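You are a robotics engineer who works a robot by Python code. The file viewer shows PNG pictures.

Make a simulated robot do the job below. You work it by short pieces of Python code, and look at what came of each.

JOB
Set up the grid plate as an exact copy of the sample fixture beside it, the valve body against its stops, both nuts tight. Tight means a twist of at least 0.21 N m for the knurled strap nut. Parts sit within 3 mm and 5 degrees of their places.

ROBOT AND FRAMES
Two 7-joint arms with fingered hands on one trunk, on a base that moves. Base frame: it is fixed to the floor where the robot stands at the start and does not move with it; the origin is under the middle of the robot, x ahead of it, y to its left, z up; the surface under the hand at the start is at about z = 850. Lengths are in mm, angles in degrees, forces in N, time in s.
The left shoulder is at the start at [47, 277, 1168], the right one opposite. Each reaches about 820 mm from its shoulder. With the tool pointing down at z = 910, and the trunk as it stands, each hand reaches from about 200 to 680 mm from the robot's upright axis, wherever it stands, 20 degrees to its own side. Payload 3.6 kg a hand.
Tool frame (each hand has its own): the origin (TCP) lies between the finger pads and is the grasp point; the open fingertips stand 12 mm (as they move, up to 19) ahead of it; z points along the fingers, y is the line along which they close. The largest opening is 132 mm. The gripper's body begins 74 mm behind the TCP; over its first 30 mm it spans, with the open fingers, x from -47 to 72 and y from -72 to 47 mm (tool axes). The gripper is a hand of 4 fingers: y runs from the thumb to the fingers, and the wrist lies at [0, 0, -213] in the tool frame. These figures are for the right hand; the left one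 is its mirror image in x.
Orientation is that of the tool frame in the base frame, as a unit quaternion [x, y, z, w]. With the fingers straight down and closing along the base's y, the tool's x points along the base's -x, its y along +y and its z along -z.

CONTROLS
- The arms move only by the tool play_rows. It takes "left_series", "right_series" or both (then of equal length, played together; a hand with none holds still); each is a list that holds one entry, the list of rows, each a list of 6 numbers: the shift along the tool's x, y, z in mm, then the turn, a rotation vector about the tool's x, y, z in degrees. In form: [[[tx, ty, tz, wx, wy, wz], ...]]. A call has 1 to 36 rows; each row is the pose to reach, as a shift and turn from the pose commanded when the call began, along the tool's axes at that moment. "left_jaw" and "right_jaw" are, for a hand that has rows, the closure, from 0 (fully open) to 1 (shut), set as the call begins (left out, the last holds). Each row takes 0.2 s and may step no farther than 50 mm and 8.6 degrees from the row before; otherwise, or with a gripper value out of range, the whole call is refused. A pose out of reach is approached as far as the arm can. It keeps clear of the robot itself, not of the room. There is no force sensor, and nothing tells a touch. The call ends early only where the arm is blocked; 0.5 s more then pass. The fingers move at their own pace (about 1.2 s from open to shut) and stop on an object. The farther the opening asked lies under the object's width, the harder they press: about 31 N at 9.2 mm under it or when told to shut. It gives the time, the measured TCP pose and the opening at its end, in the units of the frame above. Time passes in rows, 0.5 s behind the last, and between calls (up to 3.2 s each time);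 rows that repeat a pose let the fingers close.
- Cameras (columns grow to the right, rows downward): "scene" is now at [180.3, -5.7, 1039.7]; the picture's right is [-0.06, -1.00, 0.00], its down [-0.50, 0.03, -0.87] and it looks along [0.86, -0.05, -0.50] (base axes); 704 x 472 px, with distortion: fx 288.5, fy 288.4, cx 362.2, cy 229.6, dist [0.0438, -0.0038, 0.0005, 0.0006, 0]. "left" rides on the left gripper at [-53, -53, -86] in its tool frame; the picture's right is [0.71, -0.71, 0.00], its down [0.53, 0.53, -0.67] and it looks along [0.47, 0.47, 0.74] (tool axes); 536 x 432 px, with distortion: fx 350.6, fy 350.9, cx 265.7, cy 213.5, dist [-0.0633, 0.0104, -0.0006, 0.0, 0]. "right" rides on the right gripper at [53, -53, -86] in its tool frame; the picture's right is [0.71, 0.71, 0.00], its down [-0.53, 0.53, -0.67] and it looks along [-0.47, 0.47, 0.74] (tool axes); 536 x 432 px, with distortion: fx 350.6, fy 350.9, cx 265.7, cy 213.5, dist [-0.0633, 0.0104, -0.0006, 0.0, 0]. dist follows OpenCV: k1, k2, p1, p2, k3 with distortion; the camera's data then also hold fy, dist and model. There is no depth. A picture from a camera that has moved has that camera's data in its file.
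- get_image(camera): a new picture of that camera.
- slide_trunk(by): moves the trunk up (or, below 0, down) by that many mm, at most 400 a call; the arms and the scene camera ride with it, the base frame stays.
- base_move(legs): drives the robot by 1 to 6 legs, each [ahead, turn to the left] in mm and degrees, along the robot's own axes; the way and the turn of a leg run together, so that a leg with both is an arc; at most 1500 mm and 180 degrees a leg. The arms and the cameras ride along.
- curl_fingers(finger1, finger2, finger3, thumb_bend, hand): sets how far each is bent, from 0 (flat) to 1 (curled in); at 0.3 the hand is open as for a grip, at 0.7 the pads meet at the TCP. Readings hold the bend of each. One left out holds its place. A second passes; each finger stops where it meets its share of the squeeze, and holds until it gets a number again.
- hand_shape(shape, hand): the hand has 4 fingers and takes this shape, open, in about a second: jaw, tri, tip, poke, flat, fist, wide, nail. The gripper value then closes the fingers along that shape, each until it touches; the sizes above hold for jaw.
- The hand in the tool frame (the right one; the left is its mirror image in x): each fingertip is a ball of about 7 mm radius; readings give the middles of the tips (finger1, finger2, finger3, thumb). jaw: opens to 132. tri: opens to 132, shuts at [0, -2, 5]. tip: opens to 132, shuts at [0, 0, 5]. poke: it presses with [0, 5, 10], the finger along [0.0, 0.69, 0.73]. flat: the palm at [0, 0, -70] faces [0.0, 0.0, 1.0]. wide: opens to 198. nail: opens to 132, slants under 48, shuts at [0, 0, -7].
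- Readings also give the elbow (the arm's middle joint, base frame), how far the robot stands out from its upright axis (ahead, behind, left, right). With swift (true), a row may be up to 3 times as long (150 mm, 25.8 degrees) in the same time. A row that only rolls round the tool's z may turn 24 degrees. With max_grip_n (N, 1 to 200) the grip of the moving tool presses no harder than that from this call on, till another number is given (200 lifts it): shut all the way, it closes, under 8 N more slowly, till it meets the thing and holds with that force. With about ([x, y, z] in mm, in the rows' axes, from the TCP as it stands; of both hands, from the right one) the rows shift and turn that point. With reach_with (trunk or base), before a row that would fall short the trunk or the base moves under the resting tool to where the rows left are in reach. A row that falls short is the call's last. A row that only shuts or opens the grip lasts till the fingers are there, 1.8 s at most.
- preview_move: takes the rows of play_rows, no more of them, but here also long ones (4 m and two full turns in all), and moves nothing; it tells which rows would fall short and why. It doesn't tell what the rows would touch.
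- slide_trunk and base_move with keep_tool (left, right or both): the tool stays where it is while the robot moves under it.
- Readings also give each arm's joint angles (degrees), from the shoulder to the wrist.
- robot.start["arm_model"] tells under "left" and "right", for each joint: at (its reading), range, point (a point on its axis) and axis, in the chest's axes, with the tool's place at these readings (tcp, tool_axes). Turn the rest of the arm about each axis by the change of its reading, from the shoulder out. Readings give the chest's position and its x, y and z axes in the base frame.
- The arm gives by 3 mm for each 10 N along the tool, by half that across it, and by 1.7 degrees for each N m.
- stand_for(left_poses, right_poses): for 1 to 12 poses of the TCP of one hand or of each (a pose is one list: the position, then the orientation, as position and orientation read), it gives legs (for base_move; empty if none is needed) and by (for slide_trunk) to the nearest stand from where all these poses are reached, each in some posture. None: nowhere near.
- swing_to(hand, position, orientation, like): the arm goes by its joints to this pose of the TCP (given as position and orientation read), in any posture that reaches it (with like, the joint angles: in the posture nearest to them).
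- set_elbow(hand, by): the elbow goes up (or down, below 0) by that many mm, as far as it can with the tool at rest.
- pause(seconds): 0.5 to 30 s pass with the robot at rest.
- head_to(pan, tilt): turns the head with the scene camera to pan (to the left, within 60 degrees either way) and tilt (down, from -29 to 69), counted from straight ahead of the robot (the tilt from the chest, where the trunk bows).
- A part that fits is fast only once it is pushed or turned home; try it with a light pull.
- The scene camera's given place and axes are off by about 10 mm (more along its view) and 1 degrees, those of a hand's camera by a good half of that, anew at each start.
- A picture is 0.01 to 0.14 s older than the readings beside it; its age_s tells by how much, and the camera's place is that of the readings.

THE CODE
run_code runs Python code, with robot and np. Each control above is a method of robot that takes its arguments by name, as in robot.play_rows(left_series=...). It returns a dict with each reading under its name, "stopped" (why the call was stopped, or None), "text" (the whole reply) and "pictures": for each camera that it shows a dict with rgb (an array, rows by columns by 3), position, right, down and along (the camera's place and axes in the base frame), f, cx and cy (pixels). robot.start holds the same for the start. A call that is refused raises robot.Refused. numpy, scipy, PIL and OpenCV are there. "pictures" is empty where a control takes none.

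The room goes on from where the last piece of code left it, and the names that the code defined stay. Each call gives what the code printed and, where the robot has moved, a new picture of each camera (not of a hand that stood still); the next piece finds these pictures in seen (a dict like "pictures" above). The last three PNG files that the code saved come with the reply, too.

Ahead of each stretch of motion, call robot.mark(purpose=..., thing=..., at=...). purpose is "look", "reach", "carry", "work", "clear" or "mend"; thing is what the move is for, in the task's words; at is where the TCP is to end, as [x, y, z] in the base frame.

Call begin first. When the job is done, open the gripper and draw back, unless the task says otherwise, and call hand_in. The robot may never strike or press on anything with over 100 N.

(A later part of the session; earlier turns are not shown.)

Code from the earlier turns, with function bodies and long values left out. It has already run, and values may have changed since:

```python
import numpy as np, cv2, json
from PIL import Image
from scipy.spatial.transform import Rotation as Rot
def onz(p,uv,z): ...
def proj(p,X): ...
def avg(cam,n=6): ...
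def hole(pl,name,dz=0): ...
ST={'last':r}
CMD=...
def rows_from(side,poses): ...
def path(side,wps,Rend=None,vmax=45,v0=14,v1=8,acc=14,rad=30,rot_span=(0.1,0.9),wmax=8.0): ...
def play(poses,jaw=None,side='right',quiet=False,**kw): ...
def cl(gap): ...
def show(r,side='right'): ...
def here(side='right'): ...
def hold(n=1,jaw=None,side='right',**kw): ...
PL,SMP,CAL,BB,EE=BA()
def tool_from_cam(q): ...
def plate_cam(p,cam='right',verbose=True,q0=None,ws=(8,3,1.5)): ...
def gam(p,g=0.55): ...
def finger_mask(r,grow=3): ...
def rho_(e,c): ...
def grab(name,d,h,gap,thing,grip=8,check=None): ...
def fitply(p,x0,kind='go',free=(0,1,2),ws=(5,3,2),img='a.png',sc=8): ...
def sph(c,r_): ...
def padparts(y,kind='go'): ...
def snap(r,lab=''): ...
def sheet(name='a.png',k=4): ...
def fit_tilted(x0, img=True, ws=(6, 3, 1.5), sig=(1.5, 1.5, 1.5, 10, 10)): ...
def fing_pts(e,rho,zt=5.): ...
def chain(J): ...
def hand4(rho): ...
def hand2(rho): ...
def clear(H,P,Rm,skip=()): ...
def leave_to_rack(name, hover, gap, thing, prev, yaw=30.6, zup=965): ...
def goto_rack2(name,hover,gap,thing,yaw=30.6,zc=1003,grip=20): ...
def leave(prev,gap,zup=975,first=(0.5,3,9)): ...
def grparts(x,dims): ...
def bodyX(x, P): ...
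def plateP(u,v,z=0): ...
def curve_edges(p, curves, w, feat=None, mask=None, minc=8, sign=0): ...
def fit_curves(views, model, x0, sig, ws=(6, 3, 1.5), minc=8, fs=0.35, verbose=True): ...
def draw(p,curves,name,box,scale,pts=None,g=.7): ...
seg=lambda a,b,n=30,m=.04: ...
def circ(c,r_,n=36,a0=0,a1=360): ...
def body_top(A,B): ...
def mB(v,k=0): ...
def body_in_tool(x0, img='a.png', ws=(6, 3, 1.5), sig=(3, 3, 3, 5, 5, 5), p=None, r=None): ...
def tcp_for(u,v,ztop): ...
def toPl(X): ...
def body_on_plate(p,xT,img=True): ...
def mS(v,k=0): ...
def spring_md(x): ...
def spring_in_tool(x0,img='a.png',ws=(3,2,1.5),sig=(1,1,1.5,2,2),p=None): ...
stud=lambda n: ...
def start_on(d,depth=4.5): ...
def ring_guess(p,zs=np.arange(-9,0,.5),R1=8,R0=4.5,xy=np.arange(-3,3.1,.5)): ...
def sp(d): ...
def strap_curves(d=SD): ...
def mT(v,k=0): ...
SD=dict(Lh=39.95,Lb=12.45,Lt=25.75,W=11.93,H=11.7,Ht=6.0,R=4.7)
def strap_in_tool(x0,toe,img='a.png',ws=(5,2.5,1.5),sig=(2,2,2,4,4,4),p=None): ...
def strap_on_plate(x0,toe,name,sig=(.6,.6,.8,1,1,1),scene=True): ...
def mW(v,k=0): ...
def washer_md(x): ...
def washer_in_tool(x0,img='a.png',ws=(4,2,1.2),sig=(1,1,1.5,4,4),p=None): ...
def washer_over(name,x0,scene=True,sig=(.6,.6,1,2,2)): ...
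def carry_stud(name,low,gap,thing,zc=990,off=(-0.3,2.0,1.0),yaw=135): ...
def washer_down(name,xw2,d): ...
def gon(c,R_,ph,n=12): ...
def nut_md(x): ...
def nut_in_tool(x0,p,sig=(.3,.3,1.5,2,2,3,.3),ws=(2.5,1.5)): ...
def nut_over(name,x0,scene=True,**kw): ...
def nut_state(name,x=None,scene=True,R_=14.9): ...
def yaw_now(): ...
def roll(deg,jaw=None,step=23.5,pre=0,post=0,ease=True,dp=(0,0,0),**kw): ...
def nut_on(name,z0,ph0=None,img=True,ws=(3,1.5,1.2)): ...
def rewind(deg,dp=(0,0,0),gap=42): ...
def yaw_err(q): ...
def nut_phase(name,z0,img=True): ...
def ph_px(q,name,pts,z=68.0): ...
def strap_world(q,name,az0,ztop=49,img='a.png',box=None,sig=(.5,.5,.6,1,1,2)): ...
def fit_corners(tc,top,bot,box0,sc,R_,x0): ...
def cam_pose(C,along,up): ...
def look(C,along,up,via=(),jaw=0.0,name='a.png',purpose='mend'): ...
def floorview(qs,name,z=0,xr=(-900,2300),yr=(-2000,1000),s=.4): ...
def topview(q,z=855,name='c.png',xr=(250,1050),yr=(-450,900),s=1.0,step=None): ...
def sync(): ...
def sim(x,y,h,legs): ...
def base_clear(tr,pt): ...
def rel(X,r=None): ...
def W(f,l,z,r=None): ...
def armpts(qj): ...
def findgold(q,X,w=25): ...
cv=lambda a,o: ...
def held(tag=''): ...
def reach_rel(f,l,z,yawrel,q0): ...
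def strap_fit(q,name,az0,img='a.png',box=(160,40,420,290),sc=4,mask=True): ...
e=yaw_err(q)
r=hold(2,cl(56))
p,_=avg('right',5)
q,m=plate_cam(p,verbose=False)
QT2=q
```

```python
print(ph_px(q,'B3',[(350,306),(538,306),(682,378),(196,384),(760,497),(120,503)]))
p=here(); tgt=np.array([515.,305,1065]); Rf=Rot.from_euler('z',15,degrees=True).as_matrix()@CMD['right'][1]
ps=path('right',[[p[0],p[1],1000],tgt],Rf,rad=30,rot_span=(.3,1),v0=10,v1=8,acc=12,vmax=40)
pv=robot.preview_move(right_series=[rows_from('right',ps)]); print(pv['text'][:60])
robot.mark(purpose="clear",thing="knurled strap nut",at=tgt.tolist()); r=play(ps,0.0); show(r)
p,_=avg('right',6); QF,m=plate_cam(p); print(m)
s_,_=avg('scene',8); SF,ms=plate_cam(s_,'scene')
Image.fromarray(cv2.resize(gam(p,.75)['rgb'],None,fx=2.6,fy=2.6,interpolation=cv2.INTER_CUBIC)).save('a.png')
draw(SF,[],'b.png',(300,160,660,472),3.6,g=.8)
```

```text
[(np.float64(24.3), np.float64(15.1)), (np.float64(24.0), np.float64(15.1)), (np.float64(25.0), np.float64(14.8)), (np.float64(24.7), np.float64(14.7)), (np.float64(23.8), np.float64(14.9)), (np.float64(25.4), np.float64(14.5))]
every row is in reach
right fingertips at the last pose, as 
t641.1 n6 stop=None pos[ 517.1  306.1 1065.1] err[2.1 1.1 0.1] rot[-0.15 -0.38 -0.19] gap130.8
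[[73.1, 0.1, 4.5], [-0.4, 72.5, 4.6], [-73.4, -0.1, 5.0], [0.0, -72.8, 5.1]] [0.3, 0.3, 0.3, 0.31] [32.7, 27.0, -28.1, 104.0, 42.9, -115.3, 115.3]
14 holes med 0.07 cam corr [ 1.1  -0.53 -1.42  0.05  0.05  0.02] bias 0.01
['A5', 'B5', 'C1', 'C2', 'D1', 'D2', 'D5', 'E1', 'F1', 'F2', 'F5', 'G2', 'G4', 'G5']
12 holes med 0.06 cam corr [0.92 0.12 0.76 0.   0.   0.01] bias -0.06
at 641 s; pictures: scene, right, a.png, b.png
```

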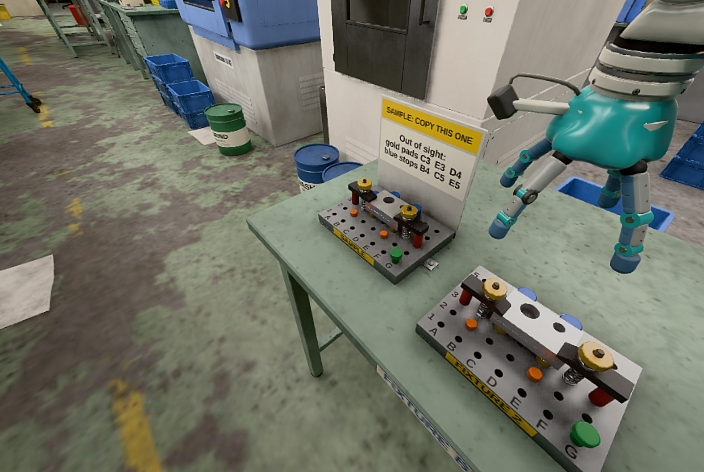

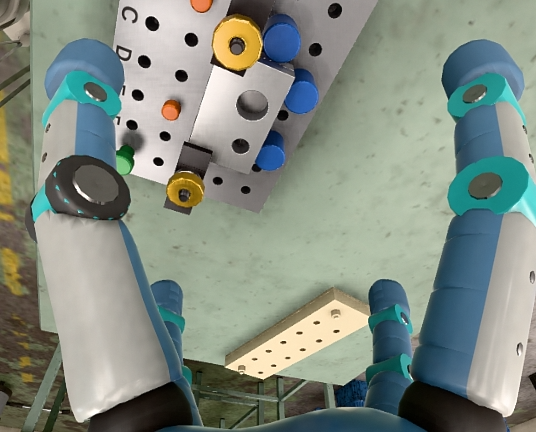

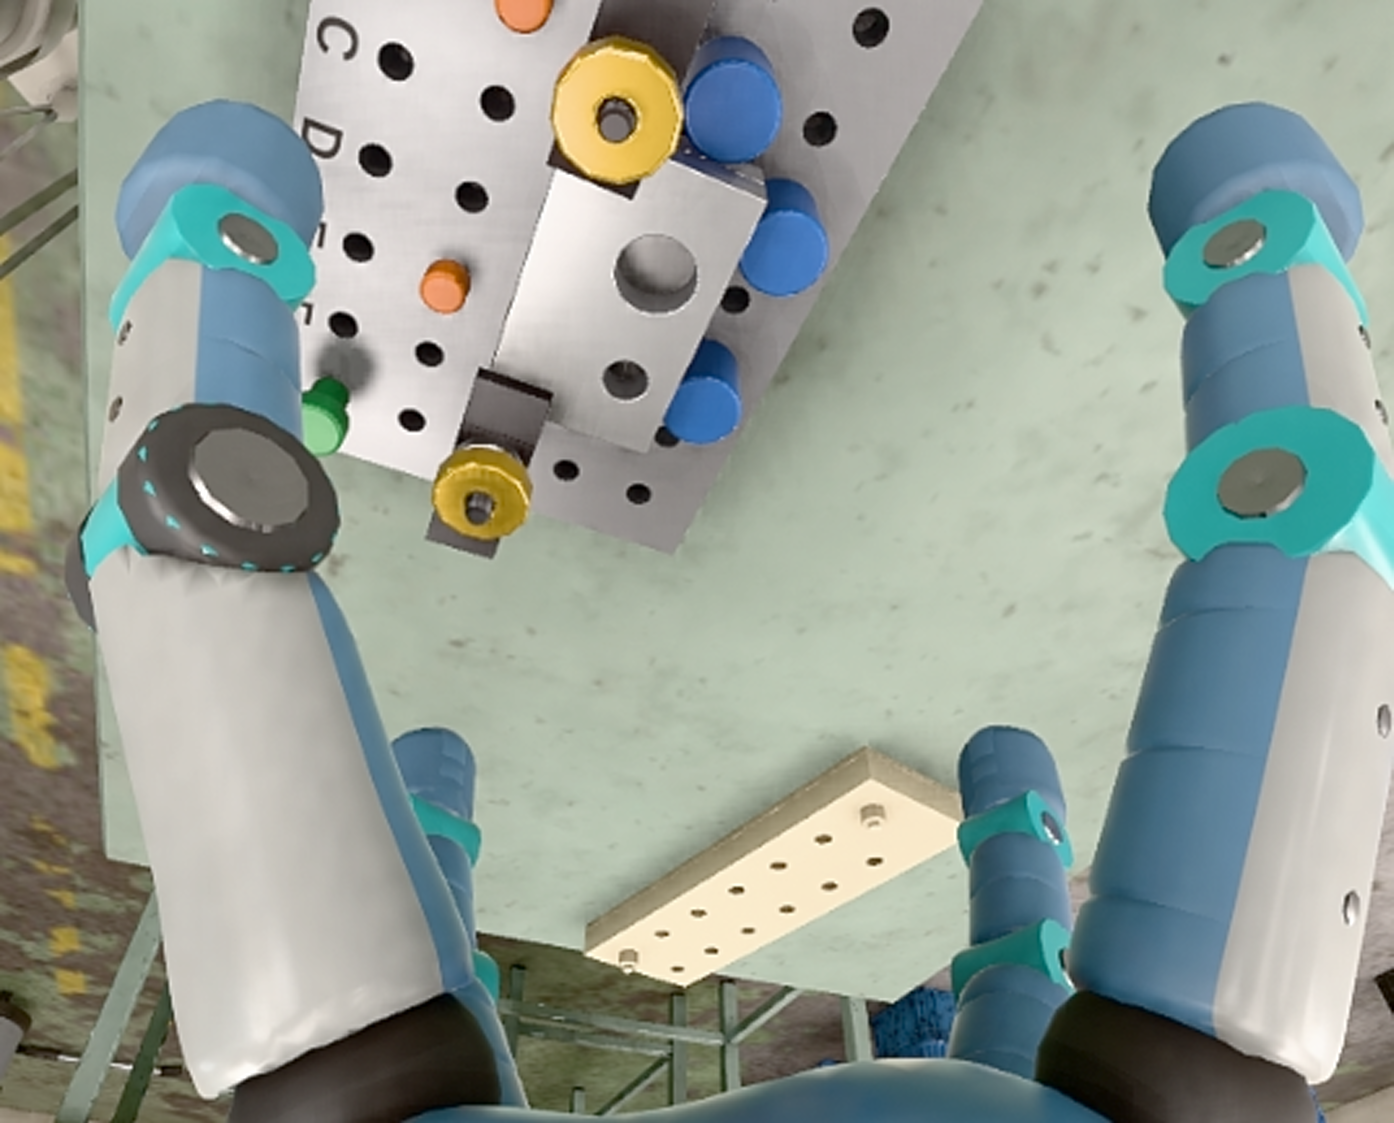

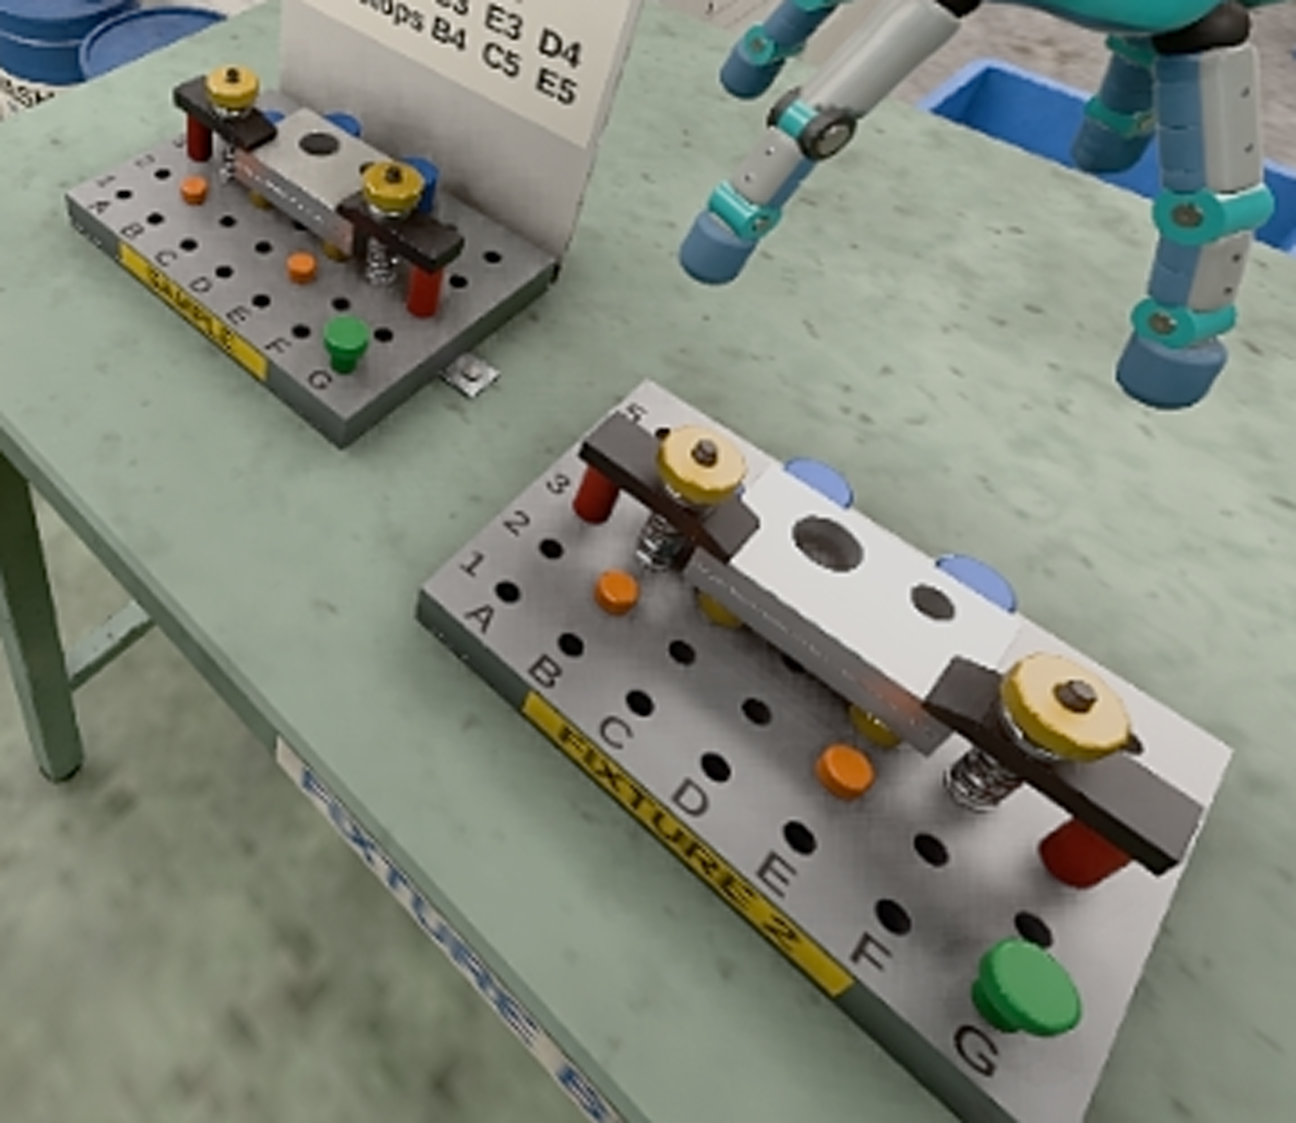

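```python
zt=PL[2]+36.1
def bmd(x,k=0):
    u0,u1,v0,v1,a,z=x; Rr=Rot.from_euler('z',a,degrees=True).as_matrix()[:2,:2]; c=np.array([18.6,1.3])
    P_=lambda u,v:plateP(*(c+Rr@(np.array([u,v])-c)),z)
    if k==0: return [seg(P_(u1,v0+3),P_(u1,v1-2),40),seg(P_(u0,v0+14),P_(u0,v1-14),30),seg(P_(u0+28,v1),P_(u1-1,v1),20),seg(P_(u0+28,v0),P_(u1-1,v0),20)]
    return [seg(P_(u1,v0+3),P_(u1,v1-2),40),seg(P_(u0,v0+14),P_(u0,v1-14),30)]
print([toPl(onz(QF,np.array(u)/2.6-.3,zt)).round(1) for u in [(765,200),(645,453),(556,170),(492,368)]])
x,D=fit_curves([(QF,None),(SF,None)],bmd,[-10.4,47.6,-44.7,47.3,0,36.1],[2,2,2,2,1,.2],ws=(3,1.5),minc=4)
draw(QF,bmd(x)+[circ(hole(PL,n,26),12.7) for n in ('B4','C5','E5')],'a.png',(150,0,340,230),5.5,D[0][1],g=.75)
print('gap C5/E5',60-12.7-x[1],'gap B4',60-12.7-x[3],'centre',(x[0]+x[1])/2,(x[2]+x[3])/2)
C=[]
for n,ph in (('F3',22.3),('B3',24.5)):
    g=gon(hole(PL,n,67.8),14.85,ph); C.append(np.vstack([g,g[:1]]))
draw(QF,C,'b.png',(160,160,215,215),16,g=.9)
x=strap_fit(QF,'F3',89.5,img='c.png',box=(140,120,240,230),sc=8,mask=False)
```

```text
[array([46.2, 46. , 36.1]), array([ 46.8, -45.6,  36.1]), array([-8.5, 31.7, 36.1]), array([ -8.4, -33.7,  36.1])]
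fit [ -8.61  47.07 -45.6   46.14   0.08  36.13] n [110, 63] med 0.15
gap C5/E5 0.22582756353978084 gap B4 1.163905345247315 centre 19.230794995690083 0.27002574795944767
Traceback (most recent call last):
  File "code277", line 15, in <module>
    x=strap_fit(QF,'F3',89.5,img='c.png',box=(140,120,240,230),sc=8,mask=False)
  File "code273", line 12, in strap_fit
    x,D=fit_curves([(q,fm|nutm)],vis,[0,0,48.3,0,0,az0],[.5,.5,.6,.7,.7,3],ws=(4,2,1.2),minc=5)
        ~~~~~~~~~~^^^^^^^^^^^^^^^^^^^^^^^^^^^^^^^^^^^^^^^^^^^^^^^^^^^^^^^^^^^^^^^^^^^^^^^^^^^^^
  File "code143", line 26, in fit_curves
    s=least_squares(f,x); x=s.x
  File "code143", line 24, in f
    e=[rho_(((proj(v[0],np.vstack(model(x,k))[D[k][0]]).reshape(-1,2)-D[k][1])*D[k][2]).sum(1),fs)*.6 for k,v in enumerate(views) if len(D[k][0])]
                        ~~~~~~~~~~~~~~~~~~~~~^^^^^^^^^
IndexError: index 129 is out of bounds for axis 0 with size 128
at 641 s; pictures: a.png, b.png
```

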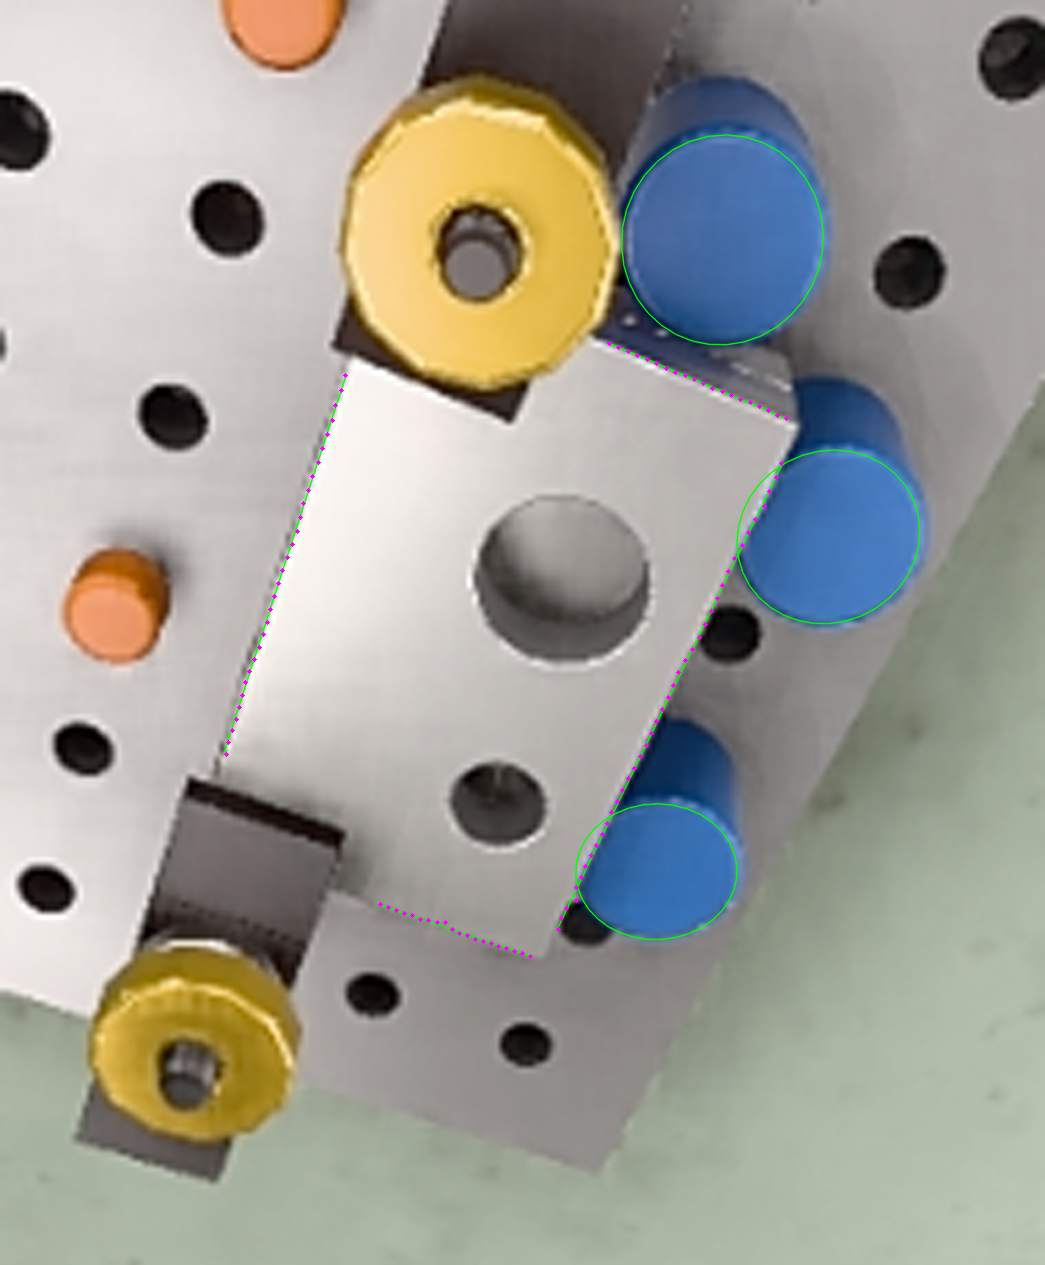

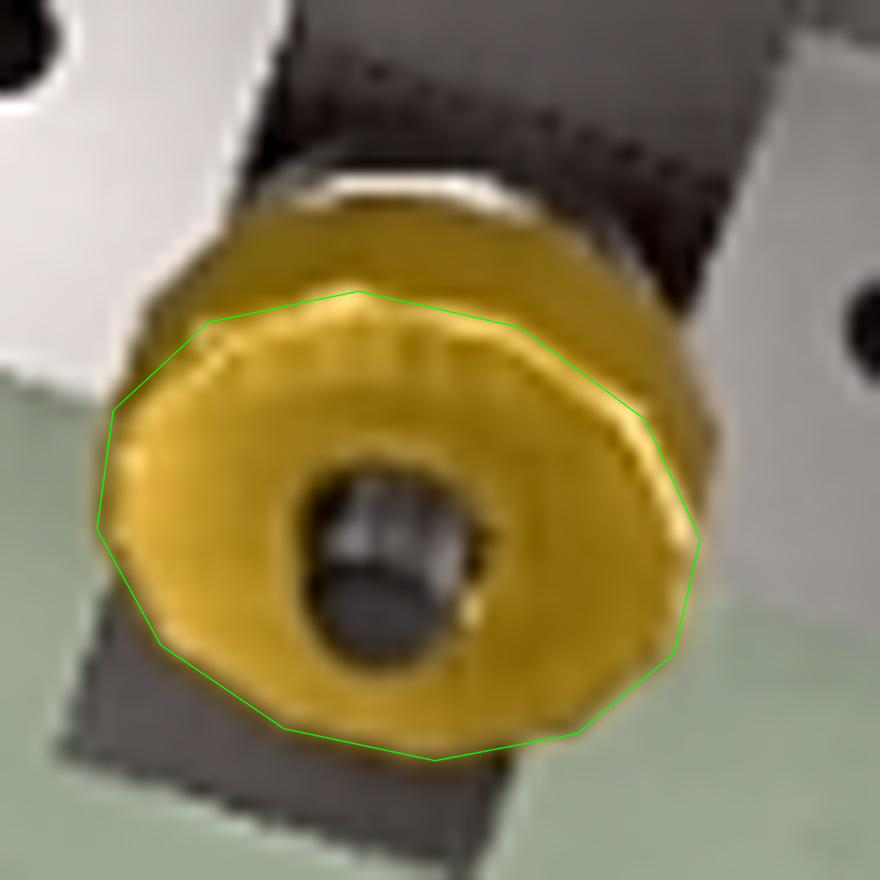

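```python
for k in ('BD','BODY','BP','RB0'):
    if k in globals(): print(k,globals()[k])
def bores(x,k=0): return [circ(plateP(x[0],x[1],x[6]),x[2]),circ(plateP(x[3],x[4],x[6]),x[5])]
b1=toPl(onz(QF,np.array([562,577])/5.5+[150,0]-.4,zt)); b2=toPl(onz(QF,np.array([498,805])/5.5+[150,0]-.4,zt)); print(b1,b2)
x,D=fit_curves([(QF,None),(SF,None)],bores,[b1[0],b1[1],11.5,b2[0],b2[1],7,36.1],[1,1,1,1,1,1,1],ws=(2.5,1.5),minc=4)
draw(QT2,[seg(plateP(10,46.9,z_),plateP(47,46.9,z_)) for z_ in (35.6,12.2)]+[circ(hole(PL,'B4',26),13)],'a.png',(290,100,410,250),7,g=.6)
print([toPl(onz(QF,np.array(u)/5.5+[150,0]-.4,PL[2]+z_)).round(1) for u,z_ in [((187,778),37),((346,832),37),((76,1139),48.5),((216,1181),48.5)]])
```

```text
BD {'A': 28.0, 'B': 46.0, 'H': 24.0, 'big': (8, 14, 12.05), 'sm': (12, -22.1, 7.15)}
RB0 [[ 0. -1.  0.]
 [-1.  0.  0.]
 [ 0.  0. -1.]]
[26.57 14.84 36.1 ] [ 31.05 -21.98  36.1 ]
fit [ 26.79  14.4   11.99  30.92 -21.73   6.99  36.32] n [72, 72] med 0.09
[array([-12.4, -34.6,  37. ]), array([ 11.7, -34.5,  37. ]), array([-12.4, -99.4,  48.5]), array([ 10.9, -99.6,  48.5])]
at 641 s; pictures: a.png
```

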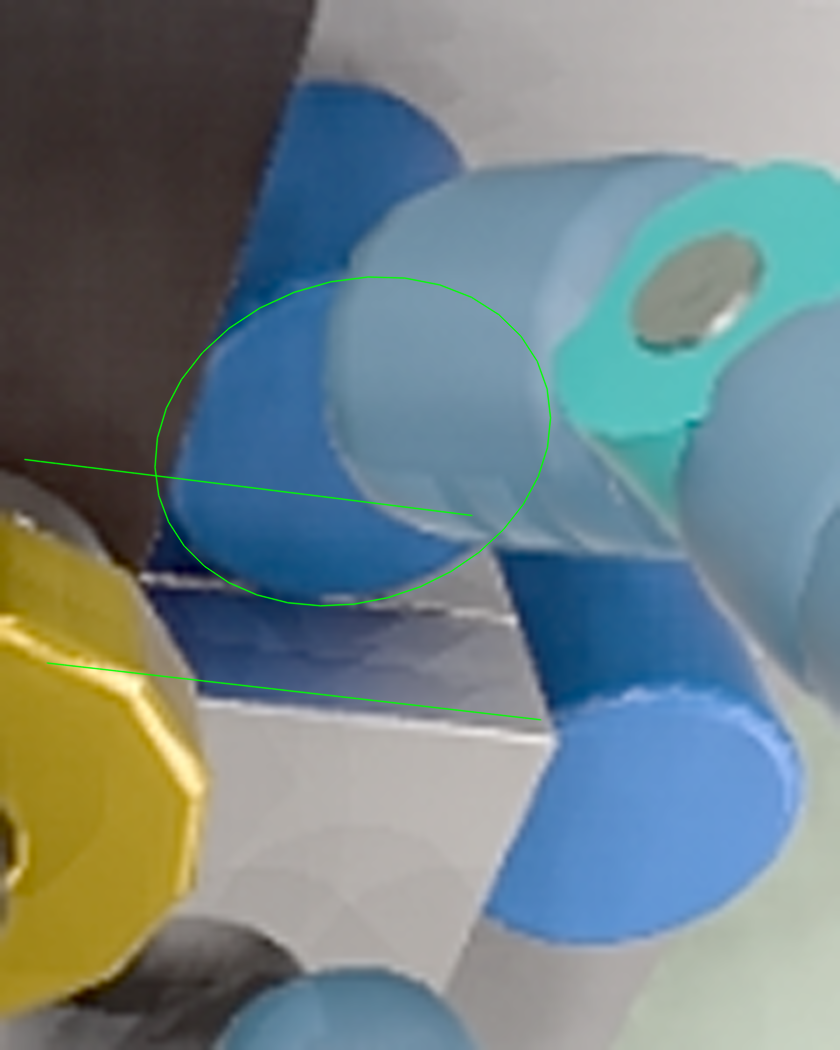

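```python
def bodyfit(views,PLx=None,x0=(19,0.8,0),ws=(2.5,1.5,1.2)):
    def P_(u,v,z):
        if PLx is None: return plateP(u,v,z)
        a=np.radians(PLx[3]); return np.array([PLx[0]+u*np.cos(a)-v*np.sin(a),PLx[1]+u*np.sin(a)+v*np.cos(a),PLx[2]+z])
    def md(x,k=0):
        Rr=Rot.from_euler('z',x[2],degrees=True).as_matrix()[:2,:2]; T=lambda a,b:P_(*(x[:2]+Rr@[a,b]),36.2)
        return [circ(T(8,14),12.0),circ(T(12,-22.1),7.0)]
    return fit_curves([(v,None) for v in views],md,x0,[1.5,1.5,.3],ws=ws,minc=5)
for n in ('SS1','SS2','SS3','SS5','SS6','SS7','SF','QF','QT2'):
    try:
        print(n,end=' '); bodyfit([globals()[n]])
    except Exception as e: print('err',e)
print('SMP',SMP)
# stop radii and places
for n in ('B4','C5','E5'):
    c=toPl(hole(PL,n)); x,D=fit_curves([(QF,None)],lambda x,k:[circ(plateP(x[0],x[1],0.3),x[2],30,40,140)],[c[0],c[1],13],[.05,.05,1],ws=(2,1.2),minc=5)
draw(QF,[],'a.png',(255,10,325,125),10,g=.6)
```

```text
SS1 fit [19.44  1.32  0.12] n [55] med 0.12
SS2 fit [19.26  1.09  0.07] n [72] med 0.11
SS3 fit [18.98  1.17 -0.11] n [39] med 0.17
SS5 fit [19.19  1.06  0.08] n [72] med 0.11
SS6 fit [19.42  0.78 -0.04] n [72] med 0.06
SS7 fit [19.38  0.73 -0.03] n [72] med 0.06
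SF fit [19.08  0.27  0.03] n [72] med 0.1
QF fit [18.83  0.36  0.1 ] n [72] med 0.1
QT2 fit [19.06  0.04 -0.05] n [60] med 0.15
SMP [524.99 571.08 875.16   0.79  30.  ]
fit [29.99 60.   13.77] n [27] med 0.13
fit [60.   30.   13.45] n [29] med 0.12
fit [ 60.   -30.    13.74] n [22] med 0.08
at 641 s; pictures: a.png
```

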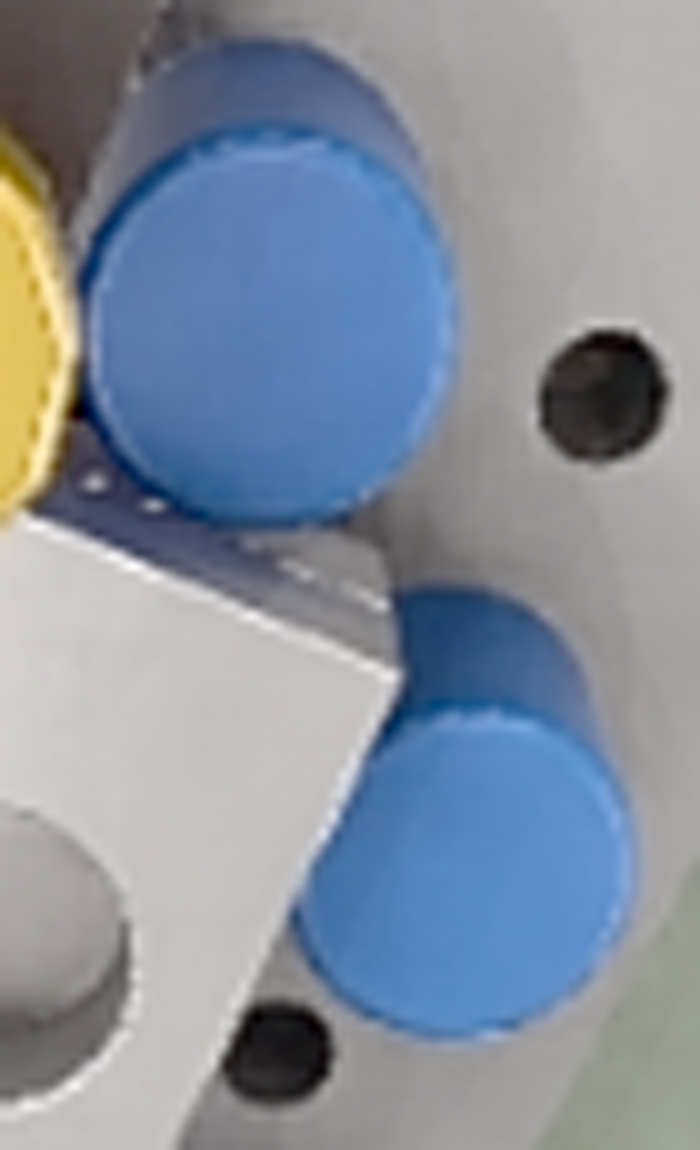

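```python
PL_keep=np.array(PL).copy() if not isinstance(PL,list) else list(PL)
try:
    PL=SMP
    for n in ('SS4','SS5','SL','SF'):
        try:
            v=globals()[n]; qq,mm=plate_cam(v,'scene',q0=v,verbose=False)
            def md(x,k=0): return [circ(plateP(x[0]+8,x[1]+14,36.2),12.0)]
            print(n,len(mm),end=' '); x,D=fit_curves([(qq,None)],md,[19,.8],[1.5,1.5],ws=(2,1.2),minc=5)
        except Exception as e: print(n,'err',e)
    u=proj(qq,plateP(19,0,36)).astype(int); draw(qq,md(x)+[circ(hole(PL,k_),5) for k_ in mm],'a.png',(u[0]-60,u[1]-40,u[0]+60,u[1]+60),9,g=.8)
finally:
    PL=PL_keep
print(PL)
```

```text
SS4 15 fit [18.56  1.1 ] n [36] med 0.11
SS5 15 fit [18.53  0.96] n [36] med 0.13
SL 15 fit [18.79  1.03] n [30] med 0.15
SF 15 fit [18.72  0.72] n [36] med 0.16
[489.39 260.58 875.16   0.84  30.  ]
at 641 s; pictures: a.png
```

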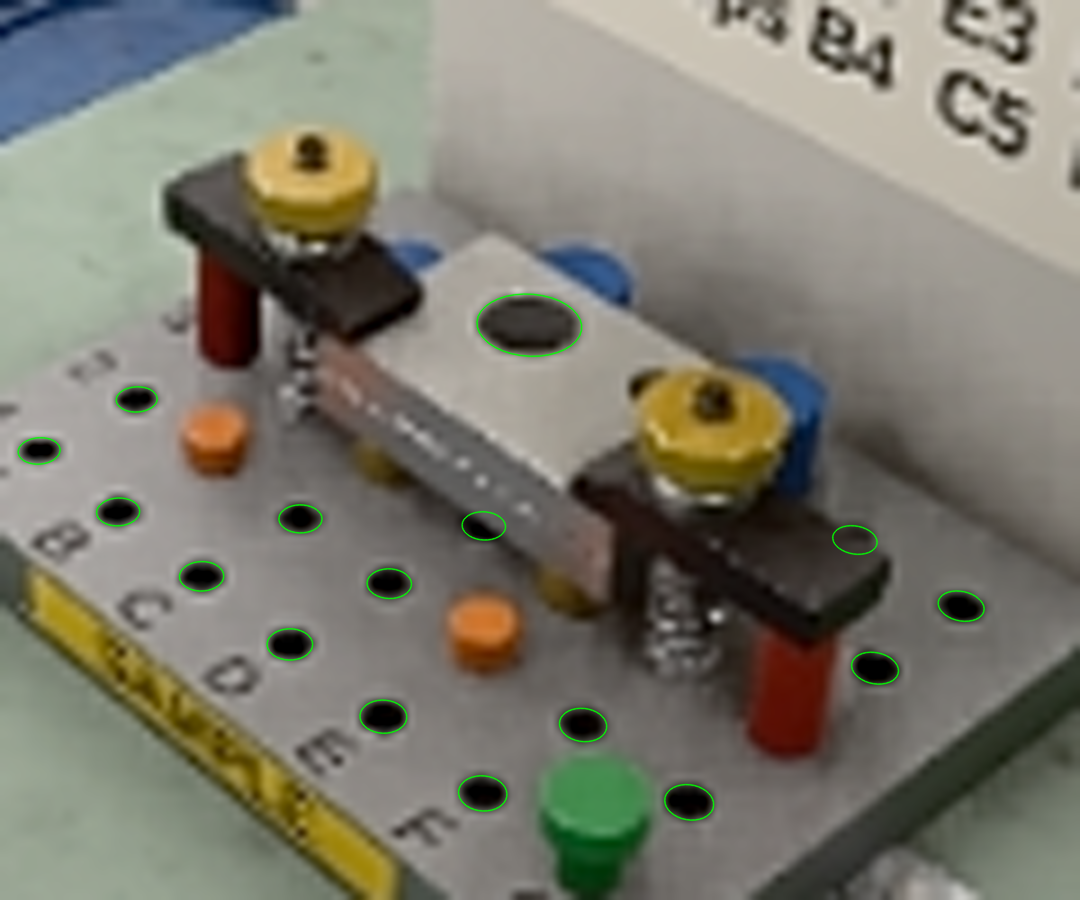

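Request:
hand_in()

```text
Handed in.
```

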